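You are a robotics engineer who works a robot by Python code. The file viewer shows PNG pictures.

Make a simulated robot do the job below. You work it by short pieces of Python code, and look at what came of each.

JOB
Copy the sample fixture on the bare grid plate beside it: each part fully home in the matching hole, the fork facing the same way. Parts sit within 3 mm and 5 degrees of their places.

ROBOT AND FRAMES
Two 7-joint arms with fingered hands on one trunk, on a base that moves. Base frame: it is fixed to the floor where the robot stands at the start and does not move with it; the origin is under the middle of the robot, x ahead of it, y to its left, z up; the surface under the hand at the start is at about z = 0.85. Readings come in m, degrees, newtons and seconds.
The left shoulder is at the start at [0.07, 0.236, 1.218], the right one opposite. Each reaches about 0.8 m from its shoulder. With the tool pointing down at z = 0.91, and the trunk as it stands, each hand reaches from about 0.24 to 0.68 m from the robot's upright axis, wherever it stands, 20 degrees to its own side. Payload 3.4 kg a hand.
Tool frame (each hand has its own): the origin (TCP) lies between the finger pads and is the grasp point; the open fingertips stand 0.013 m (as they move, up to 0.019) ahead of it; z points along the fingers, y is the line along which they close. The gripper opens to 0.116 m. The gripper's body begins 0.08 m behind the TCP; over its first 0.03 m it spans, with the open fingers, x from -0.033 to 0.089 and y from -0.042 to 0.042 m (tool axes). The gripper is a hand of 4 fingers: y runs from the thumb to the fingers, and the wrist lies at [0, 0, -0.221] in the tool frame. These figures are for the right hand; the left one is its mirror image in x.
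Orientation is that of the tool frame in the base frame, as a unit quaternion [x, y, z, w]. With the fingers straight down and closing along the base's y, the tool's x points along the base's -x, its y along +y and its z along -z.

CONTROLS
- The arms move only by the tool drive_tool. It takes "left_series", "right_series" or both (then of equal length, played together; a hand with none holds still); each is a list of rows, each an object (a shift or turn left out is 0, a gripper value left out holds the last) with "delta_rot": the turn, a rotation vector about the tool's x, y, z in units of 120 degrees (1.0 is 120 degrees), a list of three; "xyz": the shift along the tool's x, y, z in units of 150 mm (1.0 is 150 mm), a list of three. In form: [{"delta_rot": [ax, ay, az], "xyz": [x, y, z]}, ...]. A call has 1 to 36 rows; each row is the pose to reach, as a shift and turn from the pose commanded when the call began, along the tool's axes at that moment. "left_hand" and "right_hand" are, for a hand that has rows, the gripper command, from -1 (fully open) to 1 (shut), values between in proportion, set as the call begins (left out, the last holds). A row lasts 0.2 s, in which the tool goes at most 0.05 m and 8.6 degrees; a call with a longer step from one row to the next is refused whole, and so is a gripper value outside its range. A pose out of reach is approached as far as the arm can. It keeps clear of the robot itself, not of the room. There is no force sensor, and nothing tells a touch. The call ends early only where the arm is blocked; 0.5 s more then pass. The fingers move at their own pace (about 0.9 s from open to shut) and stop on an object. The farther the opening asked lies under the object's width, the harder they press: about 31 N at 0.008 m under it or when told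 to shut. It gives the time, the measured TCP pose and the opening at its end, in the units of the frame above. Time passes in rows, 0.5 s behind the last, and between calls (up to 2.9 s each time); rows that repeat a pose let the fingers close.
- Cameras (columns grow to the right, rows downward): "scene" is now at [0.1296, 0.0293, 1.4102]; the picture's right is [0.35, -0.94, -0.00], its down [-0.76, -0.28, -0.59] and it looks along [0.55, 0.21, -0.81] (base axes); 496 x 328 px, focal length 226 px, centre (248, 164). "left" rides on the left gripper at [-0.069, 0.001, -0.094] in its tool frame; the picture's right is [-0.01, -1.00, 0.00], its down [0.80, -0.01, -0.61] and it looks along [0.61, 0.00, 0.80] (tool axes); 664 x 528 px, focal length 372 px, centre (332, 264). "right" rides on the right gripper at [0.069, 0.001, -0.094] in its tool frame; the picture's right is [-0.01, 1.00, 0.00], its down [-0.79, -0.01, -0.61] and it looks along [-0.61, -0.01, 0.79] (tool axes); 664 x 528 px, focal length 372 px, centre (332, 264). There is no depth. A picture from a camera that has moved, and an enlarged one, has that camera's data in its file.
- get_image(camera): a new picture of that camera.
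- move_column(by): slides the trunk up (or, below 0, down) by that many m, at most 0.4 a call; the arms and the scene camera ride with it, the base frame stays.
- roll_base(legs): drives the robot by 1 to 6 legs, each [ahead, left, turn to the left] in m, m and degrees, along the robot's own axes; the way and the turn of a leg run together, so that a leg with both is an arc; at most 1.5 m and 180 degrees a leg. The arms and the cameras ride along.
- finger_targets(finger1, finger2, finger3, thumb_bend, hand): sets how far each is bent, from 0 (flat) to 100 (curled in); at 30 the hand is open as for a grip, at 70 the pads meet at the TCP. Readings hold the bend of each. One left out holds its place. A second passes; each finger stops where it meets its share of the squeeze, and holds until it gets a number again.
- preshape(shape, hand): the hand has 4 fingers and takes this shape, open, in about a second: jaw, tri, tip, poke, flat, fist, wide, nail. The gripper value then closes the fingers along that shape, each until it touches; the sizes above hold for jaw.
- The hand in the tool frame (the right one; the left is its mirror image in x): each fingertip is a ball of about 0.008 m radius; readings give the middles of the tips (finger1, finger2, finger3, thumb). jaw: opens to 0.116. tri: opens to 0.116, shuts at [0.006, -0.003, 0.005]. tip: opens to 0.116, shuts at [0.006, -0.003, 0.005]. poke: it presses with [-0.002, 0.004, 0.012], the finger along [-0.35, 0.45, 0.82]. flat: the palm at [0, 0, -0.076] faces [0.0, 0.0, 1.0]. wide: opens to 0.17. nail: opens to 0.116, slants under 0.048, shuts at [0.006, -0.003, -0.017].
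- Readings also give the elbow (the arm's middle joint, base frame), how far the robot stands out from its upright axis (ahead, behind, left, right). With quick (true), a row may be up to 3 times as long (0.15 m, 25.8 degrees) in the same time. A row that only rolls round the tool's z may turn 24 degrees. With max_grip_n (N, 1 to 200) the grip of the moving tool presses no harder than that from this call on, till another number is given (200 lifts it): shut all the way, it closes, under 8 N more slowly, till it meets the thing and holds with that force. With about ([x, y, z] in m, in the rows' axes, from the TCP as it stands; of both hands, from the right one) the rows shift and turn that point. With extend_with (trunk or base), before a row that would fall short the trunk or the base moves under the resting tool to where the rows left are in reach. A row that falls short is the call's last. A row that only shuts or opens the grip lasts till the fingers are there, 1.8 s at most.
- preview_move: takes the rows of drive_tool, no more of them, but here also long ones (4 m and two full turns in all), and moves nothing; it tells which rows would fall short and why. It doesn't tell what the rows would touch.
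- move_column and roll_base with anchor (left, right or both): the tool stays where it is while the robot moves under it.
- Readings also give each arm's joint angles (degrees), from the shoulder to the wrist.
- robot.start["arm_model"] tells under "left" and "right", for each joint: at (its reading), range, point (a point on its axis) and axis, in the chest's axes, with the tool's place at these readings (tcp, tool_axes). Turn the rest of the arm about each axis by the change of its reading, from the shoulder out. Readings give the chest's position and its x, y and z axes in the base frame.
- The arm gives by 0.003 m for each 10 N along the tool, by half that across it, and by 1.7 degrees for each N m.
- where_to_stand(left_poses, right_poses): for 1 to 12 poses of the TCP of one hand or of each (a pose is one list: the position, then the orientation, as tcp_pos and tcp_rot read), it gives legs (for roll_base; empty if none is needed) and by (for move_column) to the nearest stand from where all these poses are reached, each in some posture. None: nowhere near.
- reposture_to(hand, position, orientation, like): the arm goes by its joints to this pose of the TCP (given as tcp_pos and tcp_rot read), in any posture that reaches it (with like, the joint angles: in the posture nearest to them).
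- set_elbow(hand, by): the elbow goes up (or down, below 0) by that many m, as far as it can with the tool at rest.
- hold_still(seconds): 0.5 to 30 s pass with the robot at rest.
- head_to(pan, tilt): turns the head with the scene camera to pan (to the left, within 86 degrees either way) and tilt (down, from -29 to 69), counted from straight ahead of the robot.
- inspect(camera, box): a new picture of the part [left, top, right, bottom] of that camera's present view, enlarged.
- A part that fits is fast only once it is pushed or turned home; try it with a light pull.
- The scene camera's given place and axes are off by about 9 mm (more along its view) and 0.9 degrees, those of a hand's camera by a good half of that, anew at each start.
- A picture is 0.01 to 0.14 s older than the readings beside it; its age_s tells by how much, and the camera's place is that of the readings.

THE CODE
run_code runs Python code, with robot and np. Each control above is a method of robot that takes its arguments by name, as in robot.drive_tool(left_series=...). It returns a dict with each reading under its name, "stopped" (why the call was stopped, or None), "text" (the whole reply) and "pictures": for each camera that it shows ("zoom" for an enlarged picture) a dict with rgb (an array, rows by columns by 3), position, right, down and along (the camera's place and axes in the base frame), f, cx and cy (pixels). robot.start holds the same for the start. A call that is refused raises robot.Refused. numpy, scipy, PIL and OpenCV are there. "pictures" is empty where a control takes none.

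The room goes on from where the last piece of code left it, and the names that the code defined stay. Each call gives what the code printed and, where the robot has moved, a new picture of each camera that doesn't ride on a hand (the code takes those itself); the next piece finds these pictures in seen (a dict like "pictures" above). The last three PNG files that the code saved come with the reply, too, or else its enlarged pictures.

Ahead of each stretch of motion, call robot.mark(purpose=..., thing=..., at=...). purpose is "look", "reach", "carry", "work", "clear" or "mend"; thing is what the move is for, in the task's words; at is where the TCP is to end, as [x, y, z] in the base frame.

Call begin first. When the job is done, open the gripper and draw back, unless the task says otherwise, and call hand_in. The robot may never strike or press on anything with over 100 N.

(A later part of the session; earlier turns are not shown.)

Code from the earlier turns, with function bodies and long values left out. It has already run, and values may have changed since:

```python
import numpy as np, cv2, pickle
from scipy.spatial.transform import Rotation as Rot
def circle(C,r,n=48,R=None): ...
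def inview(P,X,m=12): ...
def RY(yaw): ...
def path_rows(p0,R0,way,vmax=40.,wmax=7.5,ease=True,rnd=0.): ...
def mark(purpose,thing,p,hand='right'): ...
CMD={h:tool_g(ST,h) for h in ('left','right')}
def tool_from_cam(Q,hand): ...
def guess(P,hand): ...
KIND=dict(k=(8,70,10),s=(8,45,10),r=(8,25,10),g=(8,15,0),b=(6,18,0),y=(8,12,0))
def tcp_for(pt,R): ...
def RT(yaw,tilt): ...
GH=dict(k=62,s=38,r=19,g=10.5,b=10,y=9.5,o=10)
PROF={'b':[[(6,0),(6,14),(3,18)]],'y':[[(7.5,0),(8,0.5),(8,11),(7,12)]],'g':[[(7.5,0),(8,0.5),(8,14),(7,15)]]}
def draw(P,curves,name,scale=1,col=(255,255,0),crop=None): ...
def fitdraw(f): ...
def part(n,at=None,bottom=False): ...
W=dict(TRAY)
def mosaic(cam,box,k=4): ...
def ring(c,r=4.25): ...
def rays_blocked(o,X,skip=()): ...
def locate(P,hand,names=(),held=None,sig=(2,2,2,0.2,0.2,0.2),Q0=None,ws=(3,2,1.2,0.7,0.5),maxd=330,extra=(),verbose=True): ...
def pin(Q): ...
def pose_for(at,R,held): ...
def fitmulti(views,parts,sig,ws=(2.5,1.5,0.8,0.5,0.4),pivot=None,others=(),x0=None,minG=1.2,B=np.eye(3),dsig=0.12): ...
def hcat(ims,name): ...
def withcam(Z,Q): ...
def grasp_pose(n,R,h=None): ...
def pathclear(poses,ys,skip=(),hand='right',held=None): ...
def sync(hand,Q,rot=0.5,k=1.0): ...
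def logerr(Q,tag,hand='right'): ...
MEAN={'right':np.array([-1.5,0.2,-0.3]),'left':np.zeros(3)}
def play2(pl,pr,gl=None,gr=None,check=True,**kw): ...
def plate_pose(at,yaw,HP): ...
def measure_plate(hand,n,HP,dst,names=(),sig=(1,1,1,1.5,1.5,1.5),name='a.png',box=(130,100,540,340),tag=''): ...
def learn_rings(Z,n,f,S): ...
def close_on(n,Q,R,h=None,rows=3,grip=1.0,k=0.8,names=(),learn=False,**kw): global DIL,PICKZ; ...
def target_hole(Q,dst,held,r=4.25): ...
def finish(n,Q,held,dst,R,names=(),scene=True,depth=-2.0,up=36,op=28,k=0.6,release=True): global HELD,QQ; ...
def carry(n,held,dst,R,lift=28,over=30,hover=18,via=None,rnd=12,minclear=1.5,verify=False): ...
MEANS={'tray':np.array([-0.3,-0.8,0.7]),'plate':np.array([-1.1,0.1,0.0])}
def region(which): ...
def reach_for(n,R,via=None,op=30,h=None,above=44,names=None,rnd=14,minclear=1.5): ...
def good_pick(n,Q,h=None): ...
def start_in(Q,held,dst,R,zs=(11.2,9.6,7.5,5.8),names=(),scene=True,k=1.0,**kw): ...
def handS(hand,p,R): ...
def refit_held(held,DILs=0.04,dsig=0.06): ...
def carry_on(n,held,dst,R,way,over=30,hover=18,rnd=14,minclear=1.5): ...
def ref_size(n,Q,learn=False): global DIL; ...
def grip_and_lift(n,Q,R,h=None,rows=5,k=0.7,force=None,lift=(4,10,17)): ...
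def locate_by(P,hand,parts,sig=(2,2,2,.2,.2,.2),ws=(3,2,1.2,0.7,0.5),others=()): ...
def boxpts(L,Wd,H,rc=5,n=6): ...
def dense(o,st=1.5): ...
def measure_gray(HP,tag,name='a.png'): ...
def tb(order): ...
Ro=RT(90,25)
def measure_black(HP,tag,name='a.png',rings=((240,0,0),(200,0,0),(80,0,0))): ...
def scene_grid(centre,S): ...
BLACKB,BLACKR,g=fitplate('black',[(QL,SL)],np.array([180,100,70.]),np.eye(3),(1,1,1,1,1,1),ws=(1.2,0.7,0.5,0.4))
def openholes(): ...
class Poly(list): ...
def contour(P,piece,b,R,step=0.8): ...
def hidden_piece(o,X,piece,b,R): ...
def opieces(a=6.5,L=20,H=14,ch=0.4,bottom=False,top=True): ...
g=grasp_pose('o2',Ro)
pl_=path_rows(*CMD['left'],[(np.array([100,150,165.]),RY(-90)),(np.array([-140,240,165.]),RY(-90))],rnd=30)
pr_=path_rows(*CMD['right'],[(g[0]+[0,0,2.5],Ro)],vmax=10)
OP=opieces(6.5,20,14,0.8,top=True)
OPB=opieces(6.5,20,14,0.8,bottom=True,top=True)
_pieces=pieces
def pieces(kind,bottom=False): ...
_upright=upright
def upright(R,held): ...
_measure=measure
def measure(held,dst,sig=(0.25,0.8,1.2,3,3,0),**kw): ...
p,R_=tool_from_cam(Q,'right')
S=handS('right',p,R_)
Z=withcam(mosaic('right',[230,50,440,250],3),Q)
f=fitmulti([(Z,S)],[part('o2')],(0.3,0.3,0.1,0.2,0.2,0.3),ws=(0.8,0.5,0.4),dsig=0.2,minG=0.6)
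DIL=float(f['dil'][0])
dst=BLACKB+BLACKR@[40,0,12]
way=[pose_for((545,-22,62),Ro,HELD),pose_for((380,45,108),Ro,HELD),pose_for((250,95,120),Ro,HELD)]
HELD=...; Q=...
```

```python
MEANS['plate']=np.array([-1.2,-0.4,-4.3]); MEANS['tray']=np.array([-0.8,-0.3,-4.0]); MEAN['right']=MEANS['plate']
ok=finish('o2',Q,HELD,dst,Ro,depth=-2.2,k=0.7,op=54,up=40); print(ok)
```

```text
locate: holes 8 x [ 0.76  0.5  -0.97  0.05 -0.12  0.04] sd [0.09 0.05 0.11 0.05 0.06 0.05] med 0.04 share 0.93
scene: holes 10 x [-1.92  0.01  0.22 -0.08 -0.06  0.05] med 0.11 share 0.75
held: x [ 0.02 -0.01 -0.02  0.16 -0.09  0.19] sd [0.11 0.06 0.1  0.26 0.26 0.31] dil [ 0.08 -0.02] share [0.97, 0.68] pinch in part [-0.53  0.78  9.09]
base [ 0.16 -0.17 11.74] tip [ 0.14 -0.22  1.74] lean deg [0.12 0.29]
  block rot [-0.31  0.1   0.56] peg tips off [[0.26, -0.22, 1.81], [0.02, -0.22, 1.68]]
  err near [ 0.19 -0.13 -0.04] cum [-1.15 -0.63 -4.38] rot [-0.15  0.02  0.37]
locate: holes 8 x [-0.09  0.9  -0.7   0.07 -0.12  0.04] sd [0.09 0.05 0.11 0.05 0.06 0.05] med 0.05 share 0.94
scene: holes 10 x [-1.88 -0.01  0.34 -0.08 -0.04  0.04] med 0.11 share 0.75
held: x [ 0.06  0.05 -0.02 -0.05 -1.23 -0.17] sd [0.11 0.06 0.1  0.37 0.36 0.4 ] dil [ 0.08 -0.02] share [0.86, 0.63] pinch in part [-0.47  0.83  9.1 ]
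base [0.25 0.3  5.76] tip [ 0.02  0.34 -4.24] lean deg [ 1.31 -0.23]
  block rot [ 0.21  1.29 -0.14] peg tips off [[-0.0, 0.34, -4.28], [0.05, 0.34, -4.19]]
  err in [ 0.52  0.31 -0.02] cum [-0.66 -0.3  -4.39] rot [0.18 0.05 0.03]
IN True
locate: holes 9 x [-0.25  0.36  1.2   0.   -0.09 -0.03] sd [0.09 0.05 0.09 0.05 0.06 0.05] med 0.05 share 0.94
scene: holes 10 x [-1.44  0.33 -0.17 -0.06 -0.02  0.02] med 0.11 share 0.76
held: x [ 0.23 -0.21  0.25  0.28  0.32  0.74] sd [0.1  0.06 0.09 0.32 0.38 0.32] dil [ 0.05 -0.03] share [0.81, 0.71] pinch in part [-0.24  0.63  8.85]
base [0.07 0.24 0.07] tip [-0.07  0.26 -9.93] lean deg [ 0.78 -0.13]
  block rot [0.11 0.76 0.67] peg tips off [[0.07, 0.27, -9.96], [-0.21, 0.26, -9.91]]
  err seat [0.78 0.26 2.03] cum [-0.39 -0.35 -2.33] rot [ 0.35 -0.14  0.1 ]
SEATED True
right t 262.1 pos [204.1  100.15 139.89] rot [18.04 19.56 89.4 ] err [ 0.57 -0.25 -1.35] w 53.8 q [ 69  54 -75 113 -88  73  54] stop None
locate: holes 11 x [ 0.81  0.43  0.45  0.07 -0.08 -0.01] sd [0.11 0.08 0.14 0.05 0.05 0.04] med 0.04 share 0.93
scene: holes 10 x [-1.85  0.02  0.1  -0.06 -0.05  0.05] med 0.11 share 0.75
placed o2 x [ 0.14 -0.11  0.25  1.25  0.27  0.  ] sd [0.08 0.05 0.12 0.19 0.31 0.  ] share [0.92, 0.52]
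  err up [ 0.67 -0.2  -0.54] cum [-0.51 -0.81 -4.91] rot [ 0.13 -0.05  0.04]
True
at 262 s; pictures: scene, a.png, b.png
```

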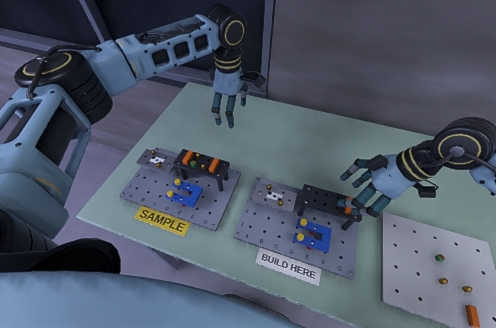

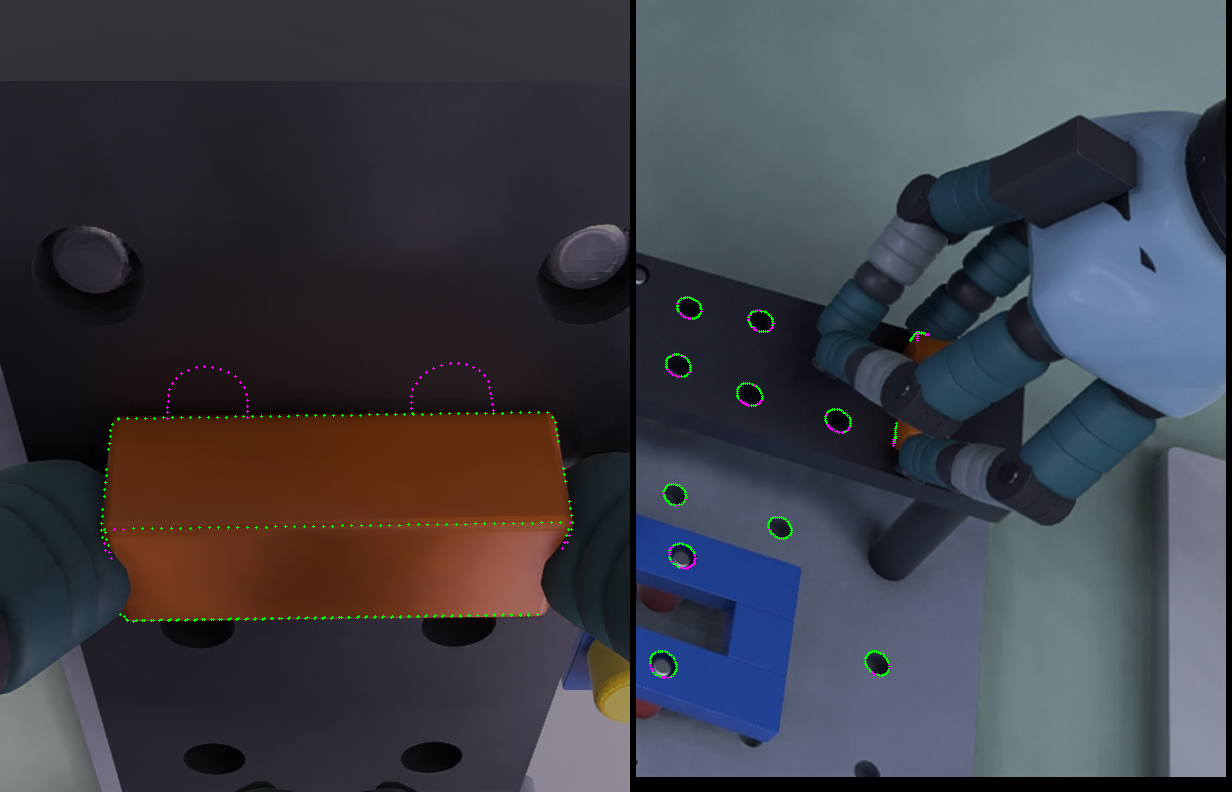

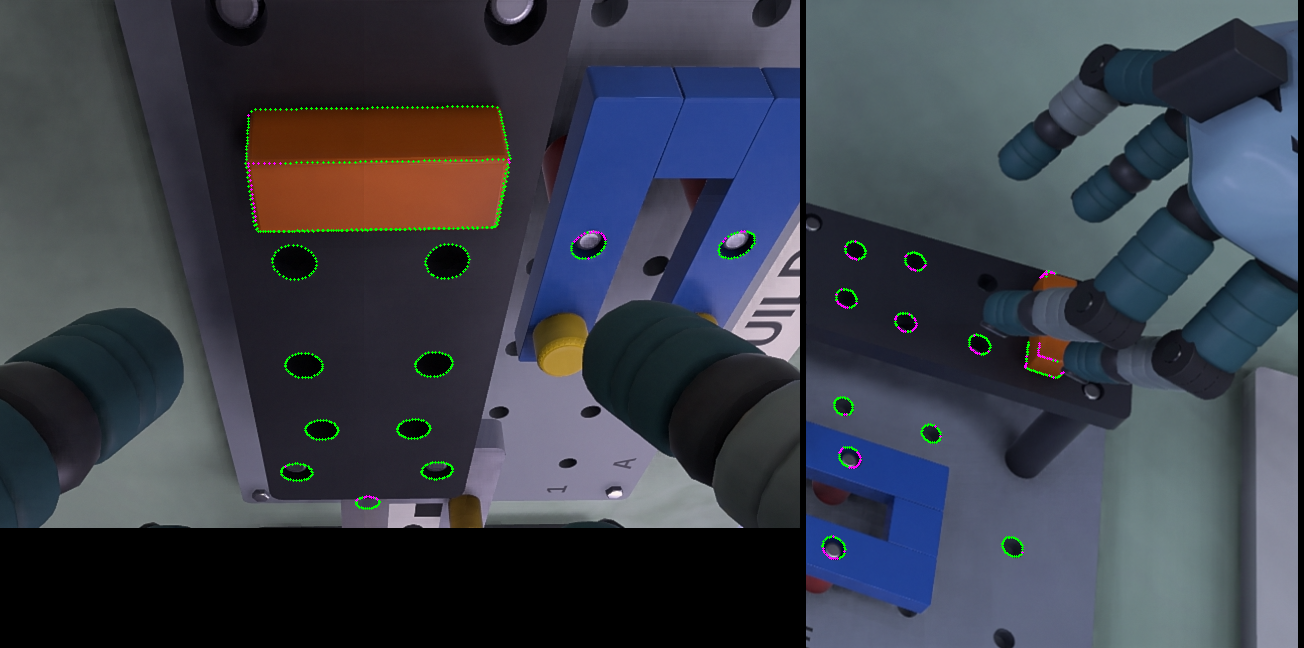

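```python
def pick_locate(n,names=()):
    P=mosaic('right',[0,0,664,330],2); Qg=guess(P,'right'); parts=[part(m) for m in [n]+list(names)]
    for h,r in openholes():
        if h[0]>300 and np.linalg.norm(h-Qg['position'])<230 and np.all(inview(Qg,h[None],m=30)) and not rays_blocked(Qg['position'],circle(h+[0,0,.3],r,8)).any(): parts.append(ring(h,r))
    Q,f=locate_by(P,'right',parts); print('parts',len(parts),'pinch off',(pin(Q)-np.array(W[n])).round(2)); draw(Q,fitdraw(f),'a.png'); return Q
Rb=RT(95,12)
Q=reach_for('b3',Rb,via=[(tcp_for((300,65,132),RT(92,20)),RT(92,20)),(tcp_for((430,32,90),Rb),Rb)],names=['b4','g'],above=44,op=28,rnd=25)
if Q is not None:
    Q=pick_locate('b3',['g'])
    if good_pick('b3',Q):
        hcat([ref_size('b3',Q)],'b.png')
        HELD=grip_and_lift('b3',Q,Rb)
```

```text
rows 11 clear (np.float64(8.0), 'b3', 11)
right t 264.5 pos [453.21  20.91  18.19] rot [ 9.03 10.04 94.68] err [ 0.69 -0.06  0.35] w 28.2 q [ 52  87 -81 112 -90  60  16] stop None
locate: holes 0 x [-0.48  0.03  0.5  -0.12  0.02 -0.22] sd [0.15 0.05 0.2  0.16 0.19 0.14] med 0.06 share 0.78
pinch off [ 0.54 -0.47  9.31] rot err [-0.14 -0.14  0.37]
  err pick b3 [ 0.54 -0.47  0.31] cum [-0.26 -0.77 -3.69] rot [-0.14 -0.14  0.37]
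Traceback (most recent call last):
  File "code148", line 9, in <module>
    Q=pick_locate('b3',['g'])
  File "code148", line 4, in pick_locate
    if h[0]>300 and np.linalg.norm(h-Qg['position'])<230 and np.all(inview(Qg,h[None],m=30)) and not rays_blocked(Qg['position'],circle(h+[0,0,.3],r,8)).any(): parts.append(ring(h,r))
                                                                    ~~~~~~^^^^^^^^^^^^^^^^^
IndexError: index 2 is out of bounds for axis 0 with size 1
at 265 s; pictures: scene, a.png
```

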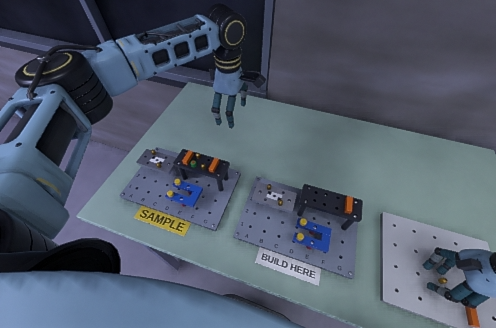

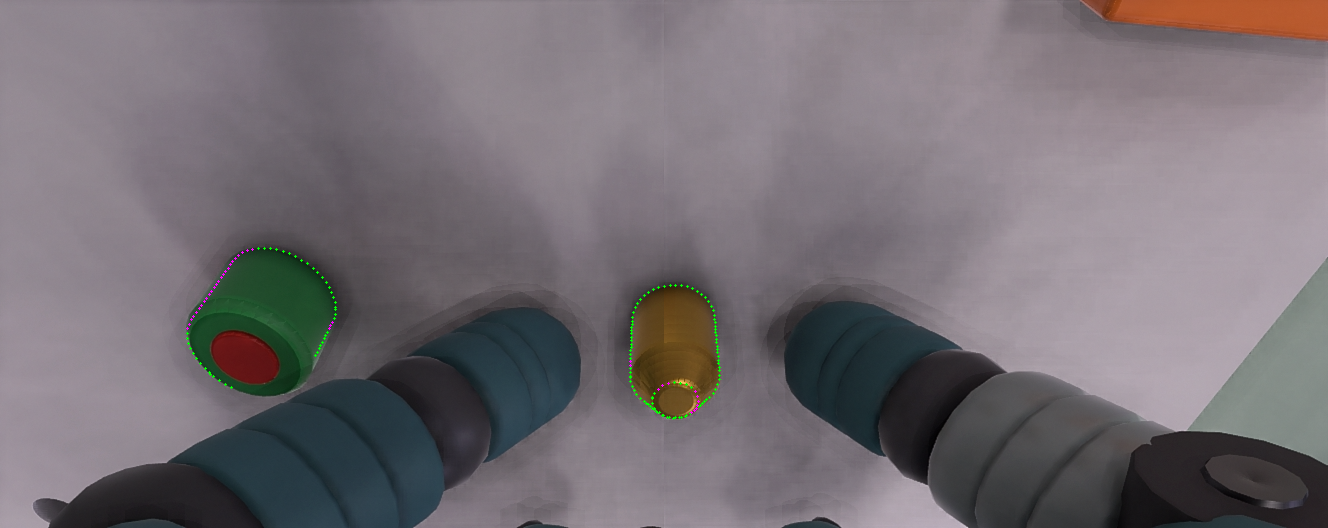

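```python
def pick_locate(n,names=()):
    P=mosaic('right',[0,0,664,400],2); Qg=guess(P,'right'); parts=[part(m) for m in [n]+list(names)]
    for h,r in openholes():
        if h[0]>300 and np.linalg.norm(h-Qg['position'])<230 and inview(Qg,h,m=30) and not np.any(rays_blocked(Qg['position'],circle(h+[0,0,.3],r,8))): parts.append(ring(h,r))
    Q,f=locate_by(P,'right',parts); print('parts',len(parts),'pinch off',(pin(Q)-np.array(W[n])).round(2)); draw(Q,fitdraw(f),'a.png'); return Q
Q=pick_locate('b3')
if good_pick('b3',Q):
    hcat([ref_size('b3',Q)],'b.png')
    HELD=grip_and_lift('b3',Q,Rb)
```

```text
locate_by: x [-0.58  0.16  0.42 -0.06 -0.01  0.13] sd [0.14 0.18 0.34 0.11 0.09 0.06] share 0.93 n 206
parts 9 pinch off [ 0.62 -0.46  9.37]
reference: x [-0.01  0.04 -0.    0.02  0.02  0.  ] dil 0.003 share 0.92
tips [[18.7, 13.9, 3.2], [17.9, -13.3, 3.5]] gap 11.2
gap 5.9
refit share 0.9 axis [-9.5  1.8] pinch in part [-1.04 -0.08  8.87] dil [0.02]
at 268 s; pictures: scene, a.png, b.png, c.png
```

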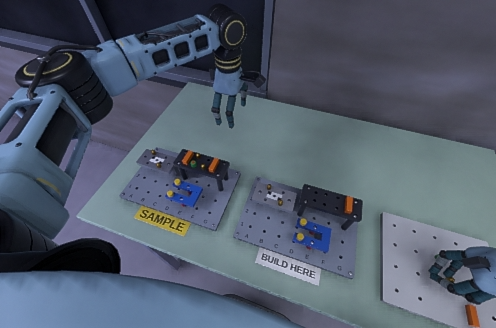

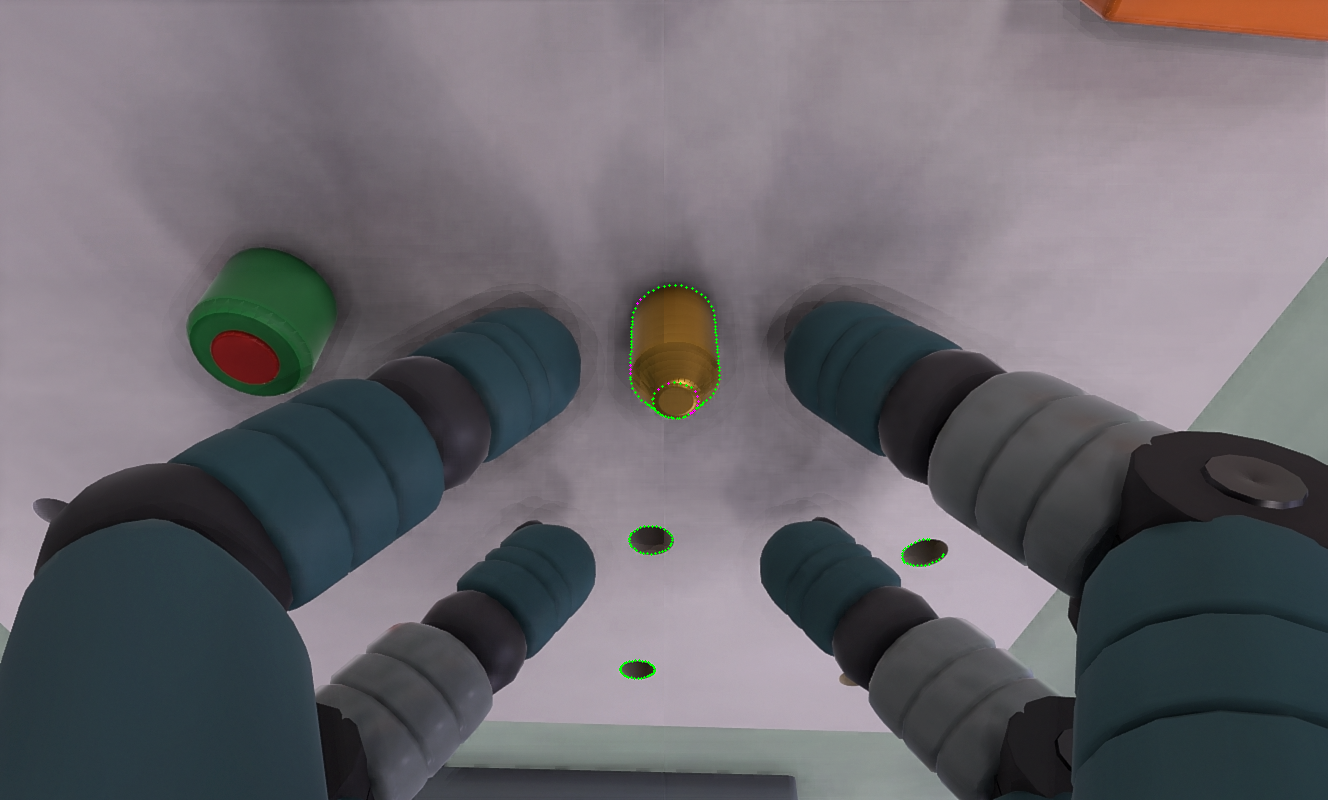

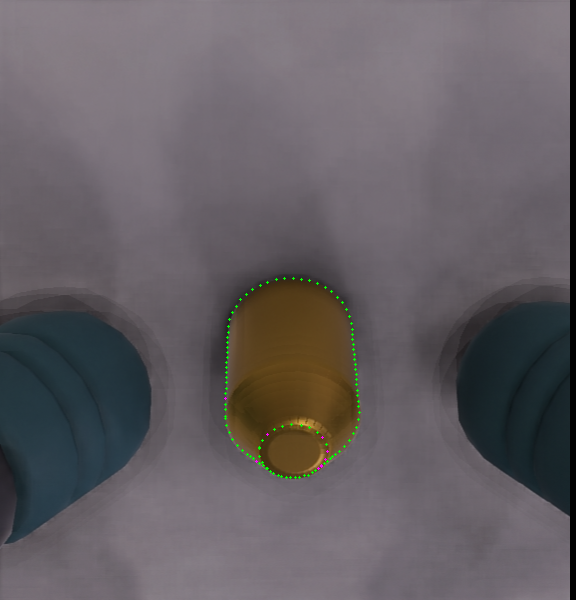

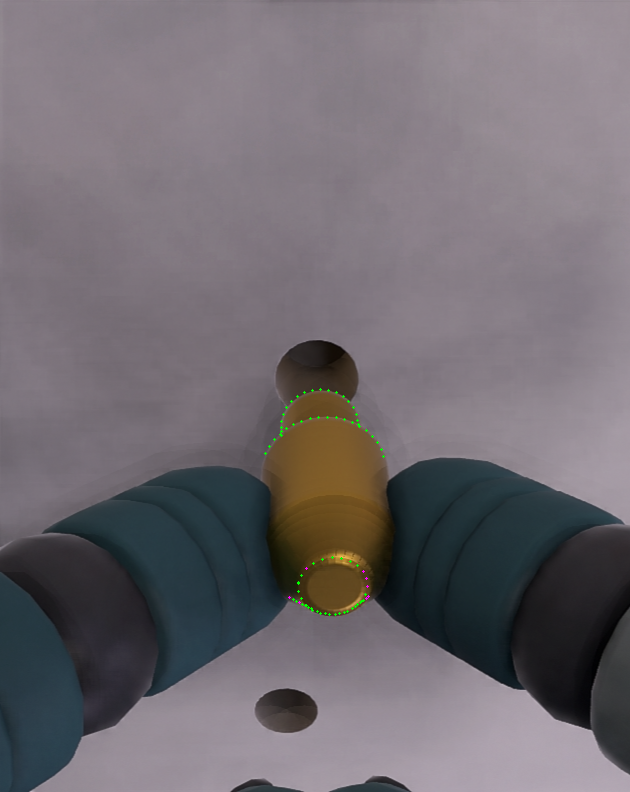

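```python
region('plate')
dst=BLACKB+BLACKR@[15,-15,12]; print(dst)
way=[pose_for((452,26,62),Rb,HELD),pose_for((330,52,112),Rb,HELD),pose_for((225,78,126),Rb,HELD)]
if carry_on('b3',HELD,dst,Rb,way,over=37,hover=18,rnd=16):
    Q,HELD=measure(HELD,dst,sig=(0.5,0.8,1,2,2,0)); logerr(Q,'hover b3')
    dst2=target_hole(Q,dst,HELD); print(dst2)
```

```text
[194.7488  84.8133  82.0572]
rows 11 clear (np.float64(8.1), 'black/held', 11)
right t 270.4 pos [175.85  81.97 116.99] rot [ 5.93  9.07 94.54] err [ 0.01 -1.47 -0.03] w 5.8 q [ 71  41 -79 112 -98  86  63] stop None
locate: holes 4 x [-0.32  0.34 -0.47  0.09 -0.09  0.09] sd [0.22 0.1  0.33 0.09 0.12 0.1 ] med 0.02 share 0.93
scene: holes 9 x [-1.77 -0.23  0.37 -0.03 -0.06  0.04] med 0.09 share 0.8
held: x [-0.44  0.1   0.21  0.27  0.24  0.  ] sd [0.21 0.08 0.32 0.39 0.51 0.  ] dil [ 0.01 -0.02] share [0.86, 0.67] pinch in part [-1.5  -0.03  8.67]
base [ 1.41 -0.77 18.72] tip [ 1.46 -0.78  8.72] lean deg [-0.28  0.08]
  err hover b3 [ 0.92 -0.69  0.51] cum [-0.28 -1.09 -3.79] rot [ 0.17 -0.02 -0.04]
hole seen 24 of 33 pts, off [0.01 0.03] share 0.96
[194.7563  84.8426  82.0572]
at 270 s; pictures: scene, a.png
```

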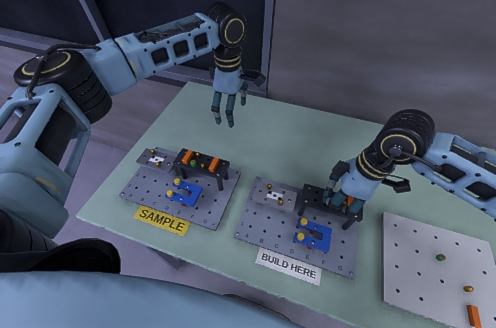

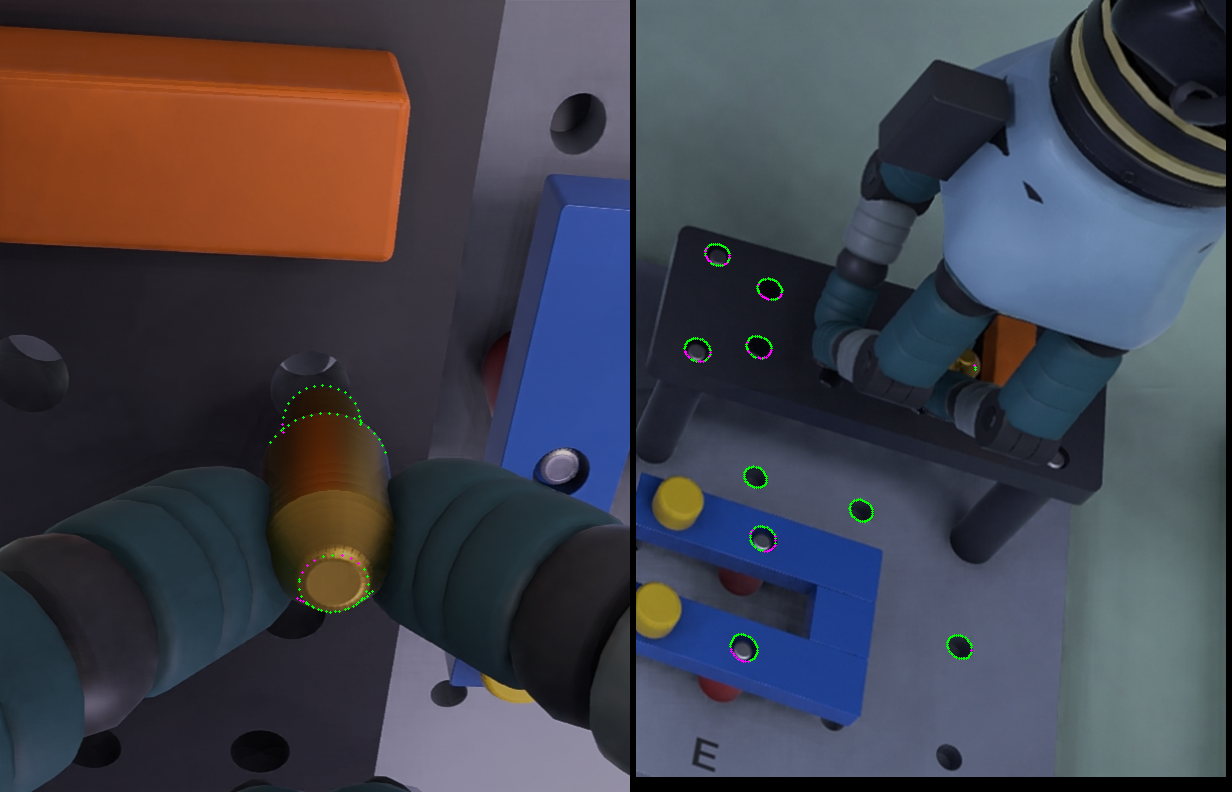

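```python
ok=finish('b3',Q,HELD,dst2,Rb,depth=-1.8,k=0.8,op=26,up=40); print(ok)
```

```text
locate: holes 4 x [-0.98 -0.57  0.45 -0.07 -0.09  0.04] sd [0.2  0.09 0.31 0.08 0.12 0.1 ] med 0.02 share 0.97
scene: holes 9 x [-1.68 -0.27  0.39 -0.02 -0.05  0.04] med 0.09 share 0.79
held: x [-0.07 -0.03  0.02 -0.34  0.04  0.  ] sd [0.16 0.08 0.25 0.37 0.54 0.  ] dil [ 0.01 -0.03] share [0.83, 0.33] pinch in part [-1.57 -0.06  8.65]
base [ 0.11 -0.4  12.19] tip [ 0.16 -0.34  2.19] lean deg [-0.32 -0.33]
  err near [-0.01 -0.49  0.37] cum [-0.48 -1.44 -3.52] rot [-0.01 -0.31 -0.05]
locate: holes 4 x [-0.12  0.99  1.21 -0.15 -0.14  0.1 ] sd [0.19 0.08 0.23 0.08 0.11 0.11] med 0.05 share 0.94
scene: holes 9 x [-1.83 -0.36  0.92 -0.07 -0.03  0.02] med 0.12 share 0.75
held: x [-0.05 -0.    0.04  0.64  1.21  0.  ] sd [0.18 0.08 0.29 0.44 0.7  0.  ] dil [ 0.   -0.02] share [0.75, 0.33] pinch in part [-1.62 -0.07  8.65]
base [-1.01  0.31  4.82] tip [-0.82  0.25 -5.18] lean deg [-1.06  0.36]
  err in [-1.22  0.36 -1.02] cum [-1.7  -1.01 -4.6 ] rot [ 0.17  0.2  -0.07]
IN True
locate: holes 4 x [ 0.6   0.89 -0.38 -0.17 -0.11  0.  ] sd [0.12 0.09 0.14 0.06 0.05 0.05] med 0.06 share 0.97
scene: holes 9 x [-1.41  0.18  0.45 -0.05  0.02  0.01] med 0.1 share 0.77
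held: x [ 0.02  0.15  0.   -0.68 -0.75  0.  ] sd [0.21 0.1  0.32 0.65 0.76 0.  ] dil [-0.01 -0.03] share [0.67, 0.0] pinch in part [-1.61  0.08  8.62]
base [-0.23  0.49 -0.79] tip [ -0.16   0.56 -10.79] lean deg [-0.37 -0.42]
  err seat [-1.06  0.79  0.97] cum [-1.54 -0.58 -2.61] rot [ 0.34  0.09 -0.03]
SEATED True
right t 274.9 pos [176.65  82.82 138.49] rot [ 6.24  9.55 94.52] err [ 0.55 -0.48  1.41] w 25.6 q [ 72  41 -77 112 -96  88  64] stop None
locate: holes 9 x [ 0.08  1.31  0.83 -0.16 -0.08 -0.04] sd [0.09 0.07 0.11 0.04 0.04 0.03] med 0.07 share 0.94
scene: holes 10 x [-1.63 -0.2   0.54 -0.06 -0.    0.03] med 0.09 share 0.8
placed b3 x [ 0.12 -0.14  0.37  0.45  1.15  0.  ] sd [0.12 0.09 0.27 0.48 0.57 0.  ] share [0.7, 0.65]
  err up [ 1.06 -0.13  0.22] cum [ 0.58 -1.5  -3.36] rot [ 0.3   0.19 -0.1 ]
True
at 275 s; pictures: scene, a.png, b.png
```

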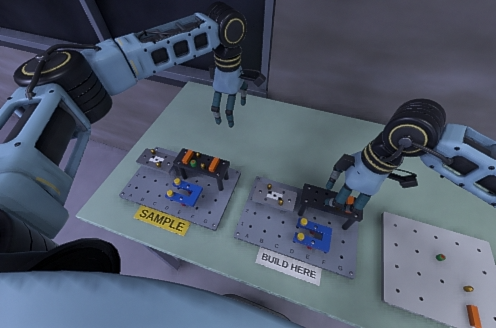

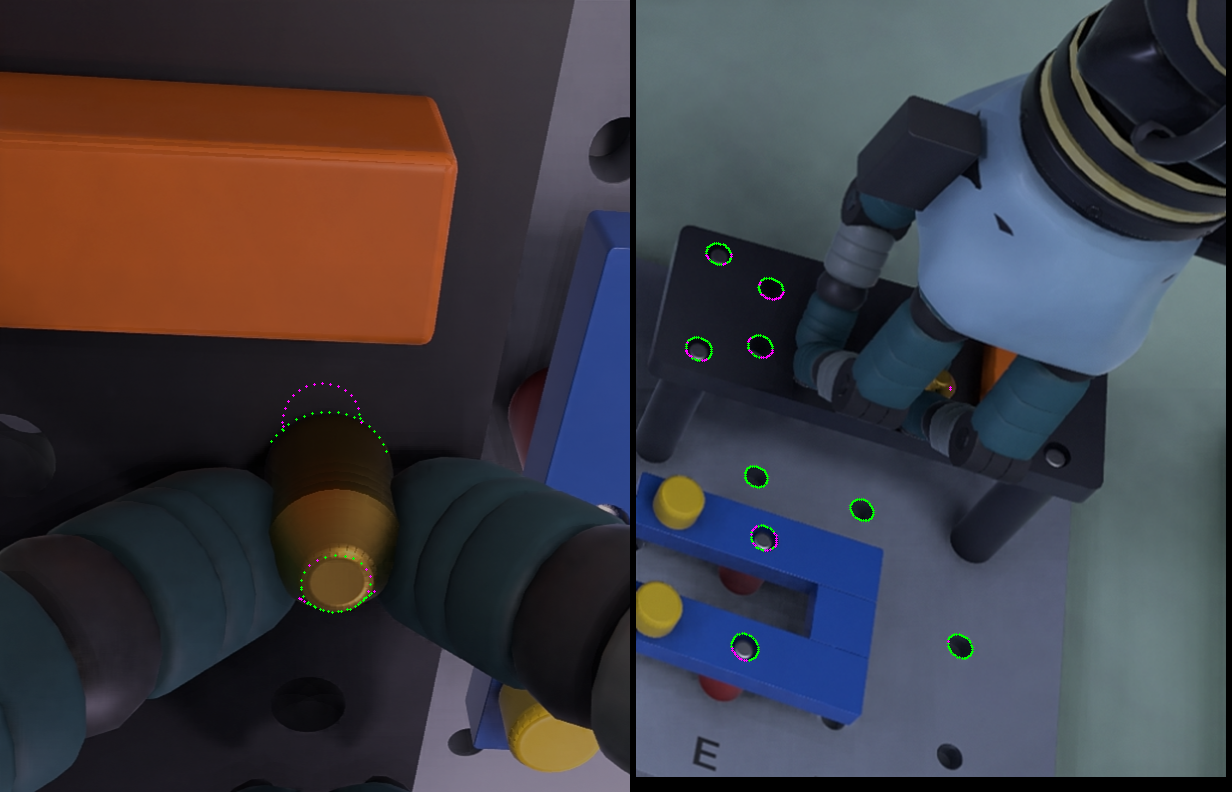

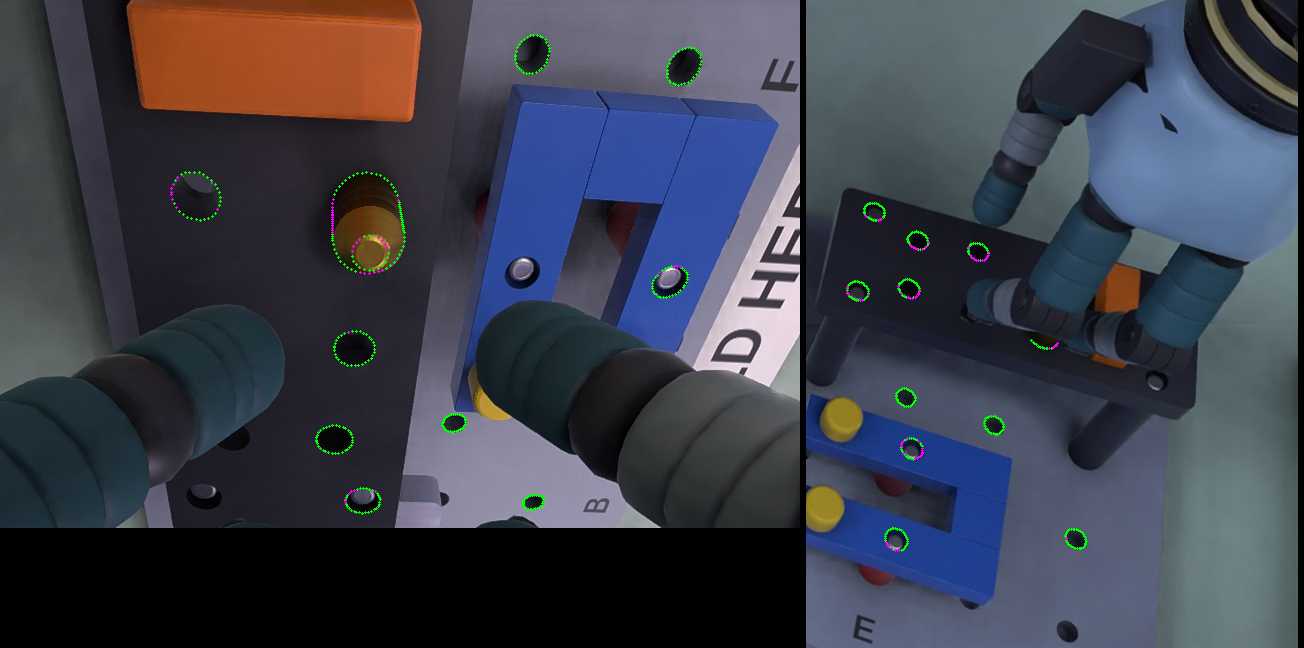

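```python
Rg=RT(90,14); GH['g']=9
Q=reach_for('g',Rg,via=[(tcp_for((290,82,134),Rg),Rg),(tcp_for((430,78,90),Rg),Rg)],names=['b4'],above=44,op=28,rnd=25)
Q=pick_locate('g',['b4'])
Z=withcam(mosaic('right',[290,115,390,215],6),Q); b_=np.array(W['g'],float)
draw(Z,[(np.concatenate([circle(b_+[0,0,h],r) for r,h in ((7,0),(7,14),(4,15))]),(255,255,0))],'b.png',1.6)
```

```text
rows 12 clear (np.float64(6.0), 'g', 10)
right t 277.5 pos [453.67  77.06  18.89] rot [10.87 11.25 89.59] err [ 0.89 -0.44  0.44] w 27.5 q [ 52  78 -76  99 -87  64  16] stop None
locate: holes 0 x [ 0.32  0.43 -0.22  0.    0.02 -0.  ] sd [0.73 0.1  0.94 0.2  0.2  0.2 ] med 0.1 share 0.79
pinch off [ 0.11 -0.1   9.91] rot err [-0.31  0.05  0.02]
  err pick g [ 0.11 -0.1   0.91] cum [-0.69 -0.4  -3.09] rot [-0.31  0.05  0.02]
locate_by: x [ 0.43  0.3   0.52 -0.01 -0.01 -0.12] sd [0.14 0.23 0.15 0.09 0.08 0.06] share 0.74 n 225
parts 12 pinch off [-0.01 -0.1   9.19]
at 278 s; pictures: scene, a.png, b.png
```

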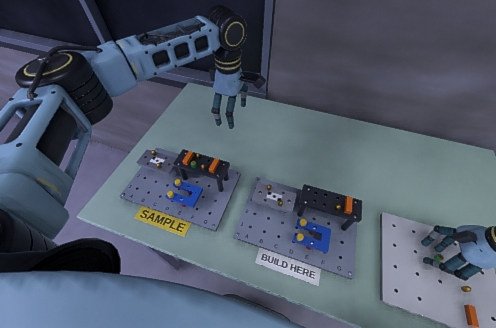

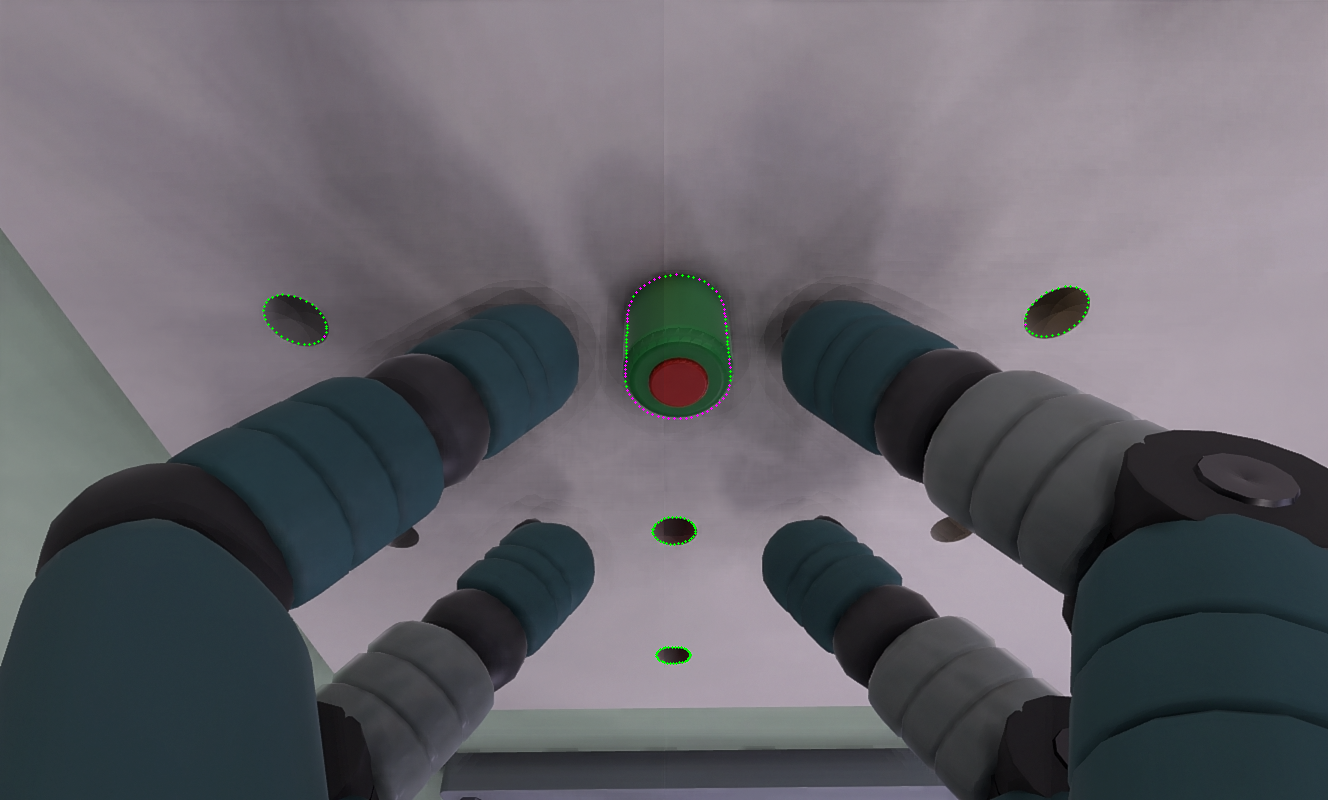

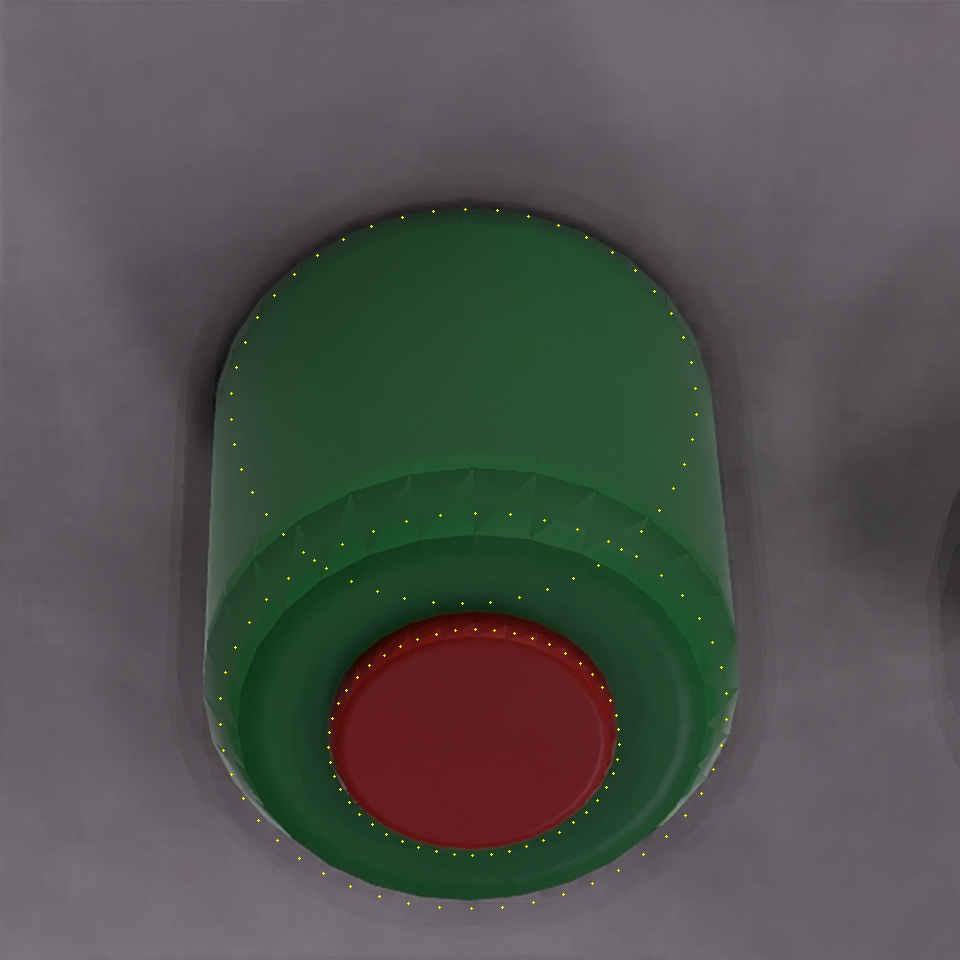

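```python
P=mosaic('right',[0,0,664,400],2)
Q,f=locate_by(P,'right',[ring(c) for c in ((470,132.5,0),(470,22.5,0),(420,77.5,0),(370,77.5,0))]); print((pin(Q)-b_).round(2))
p,R_=tool_from_cam(Q,'right'); S=handS('right',p,R_); Z=withcam(mosaic('right',[240,50,430,250],3),Q)
res=[]
for r in(7.4,7.5):
 for cb in(0.4,0.8):
  for hc in(12.5,13):
   for rt in(6.3,6.6):
    pc=[[(r-cb,0),(r,cb),(r,hc),(rt,14)],[(4,14),(4,14.6),(3.7,15)]]
    f=fitmulti([(Z,S)],[(pc,b_,np.eye(3))],(0.3,0.3,0.1,0.2,0.2,0),ws=(1.0,0.7,0.5,0.4),dsig=0.1,minG=0.6)
    res.append((round(f['share'],2),round(f['med'],3),r,cb,hc,rt,f['dil'].round(2),f['x'].round(2),pc))
res.sort(key=lambda t:(-t[0],t[1]))
for t in res[:8]: print(t[:-1])
PROF['g']=res[0][-1]; KIND['g']=(7.5,15,0)
hcat([ref_size('g',Q)],'b.png')
```

```text
locate_by: x [ 0.26  0.41  0.57 -0.05 -0.06 -0.1 ] sd [0.13 0.4  0.15 0.14 0.07 0.09] share 1.0 n 136
[ 0.09 -0.13  9.19]
(0.99, 0.063, 7.4, 0.4, 12.5, 6.3, array([-0.]), array([-0.05,  0.01,  0.01,  0.01, -0.02,  0.  ]))
(0.98, 0.041, 7.4, 0.4, 12.5, 6.6, array([-0.04]), array([ 0.02,  0.01, -0.  ,  0.02, -0.02,  0.  ]))
(0.98, 0.047, 7.5, 0.8, 12.5, 6.6, array([-0.05]), array([ 0.05,  0.01, -0.  ,  0.02, -0.04,  0.  ]))
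(0.98, 0.065, 7.4, 0.8, 12.5, 6.6, array([0.]), array([ 0.11,  0.01,  0.  ,  0.01, -0.05,  0.  ]))
(0.98, 0.087, 7.4, 0.8, 12.5, 6.3, array([0.02]), array([ 0.03,  0.01,  0.01,  0.01, -0.04,  0.  ]))
(0.97, 0.037, 7.5, 0.4, 12.5, 6.6, array([-0.07]), array([-0.03,  0.01, -0.01,  0.02,  0.01,  0.  ]))
(0.94, 0.048, 7.5, 0.4, 12.5, 6.3, array([-0.04]), array([-0.08,  0.01,  0.  ,  0.02,  0.02,  0.  ]))
(0.93, 0.048, 7.4, 0.4, 13, 6.6, array([-0.04]), array([ 0.02,  0.  , -0.  ,  0.01, -0.03,  0.  ]))
reference: x [-0.05  0.01  0.01  0.01 -0.02  0.  ] dil -0.005 share 0.99
at 278 s; pictures: b.png
```

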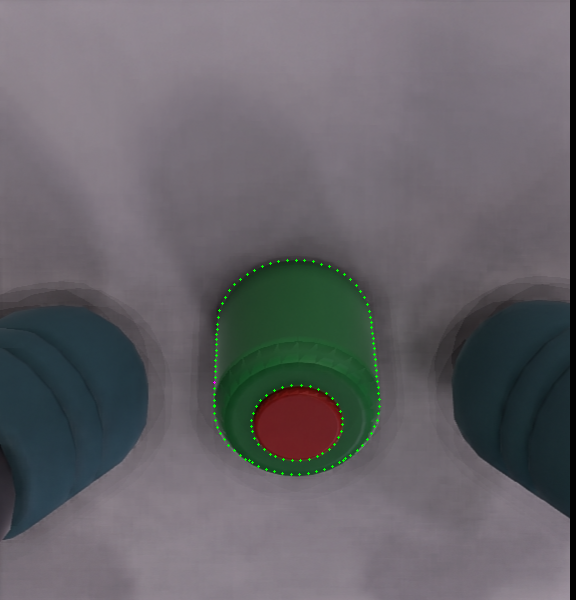

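```python
PROF['g']=res[1][-1]; ref_size('g',Q); GH['g']=8.7
HELD=grip_and_lift('g',Q,Rg)
if HELD:
    region('plate')
    dst=BLACKB+BLACKR@[-15,-15,12]; print(dst)
    way=[pose_for((452,78,62),Rg,HELD),pose_for((320,80,116),Rg,HELD),pose_for((200,84,128),Rg,HELD)]
    if carry_on('g',HELD,dst,Rg,way,over=39,hover=18,rnd=16):
        Q,HELD=measure(HELD,dst,sig=(0.5,0.8,1,2,2,0)); logerr(Q,'hover g')
        dst2=target_hole(Q,dst,HELD); print(dst2)
```

```text
reference: x [ 0.02  0.01  0.    0.02 -0.02  0.  ] dil -0.042 share 0.98
tips [[18.3, 13.3, 4.5], [19.1, -12.5, 4.9]] gap 9.8
refit share 1.0 axis [-13.1   3.3] pinch in part [0.34 0.59 8.47] dil [-0.06]
[164.749   84.7019  82.0676]
rows 11 clear (np.float64(8.1), 'black/held', 11)
right t 284.1 pos [148.2   86.62 117.99] rot [ 7.82 12.84 89.12] err [0.45 0.79 0.24] w 6.5 q [ 70  38 -78 109 -97  83  68] stop None
locate: holes 6 x [-1.08  0.57  1.5  -0.09 -0.04  0.07] sd [0.08 0.07 0.12 0.05 0.04 0.04] med 0.06 share 0.85
scene: holes 8 x [-1.45 -0.22  0.37 -0.07  0.03  0.01] med 0.1 share 0.81
held: x [0.49 0.11 0.18 0.06 0.1  0.  ] sd [0.13 0.06 0.16 0.41 0.49 0.  ] dil [-0.05 -0.06] share [0.96, 0.54] pinch in part [0.82 0.71 8.29]
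base [-0.28  0.21 17.51] tip [-0.25  0.21  7.51] lean deg [-0.15  0.02]
  err hover g [ 0.19  0.32 -0.67] cum [-1.01 -0.08 -4.97] rot [ 0.04 -0.05 -0.12]
hole seen 26 of 33 pts, off [0.02 0.04] share 1.0
[164.7675  84.7395  82.0676]
at 284 s; pictures: scene, c.png, a.png
```

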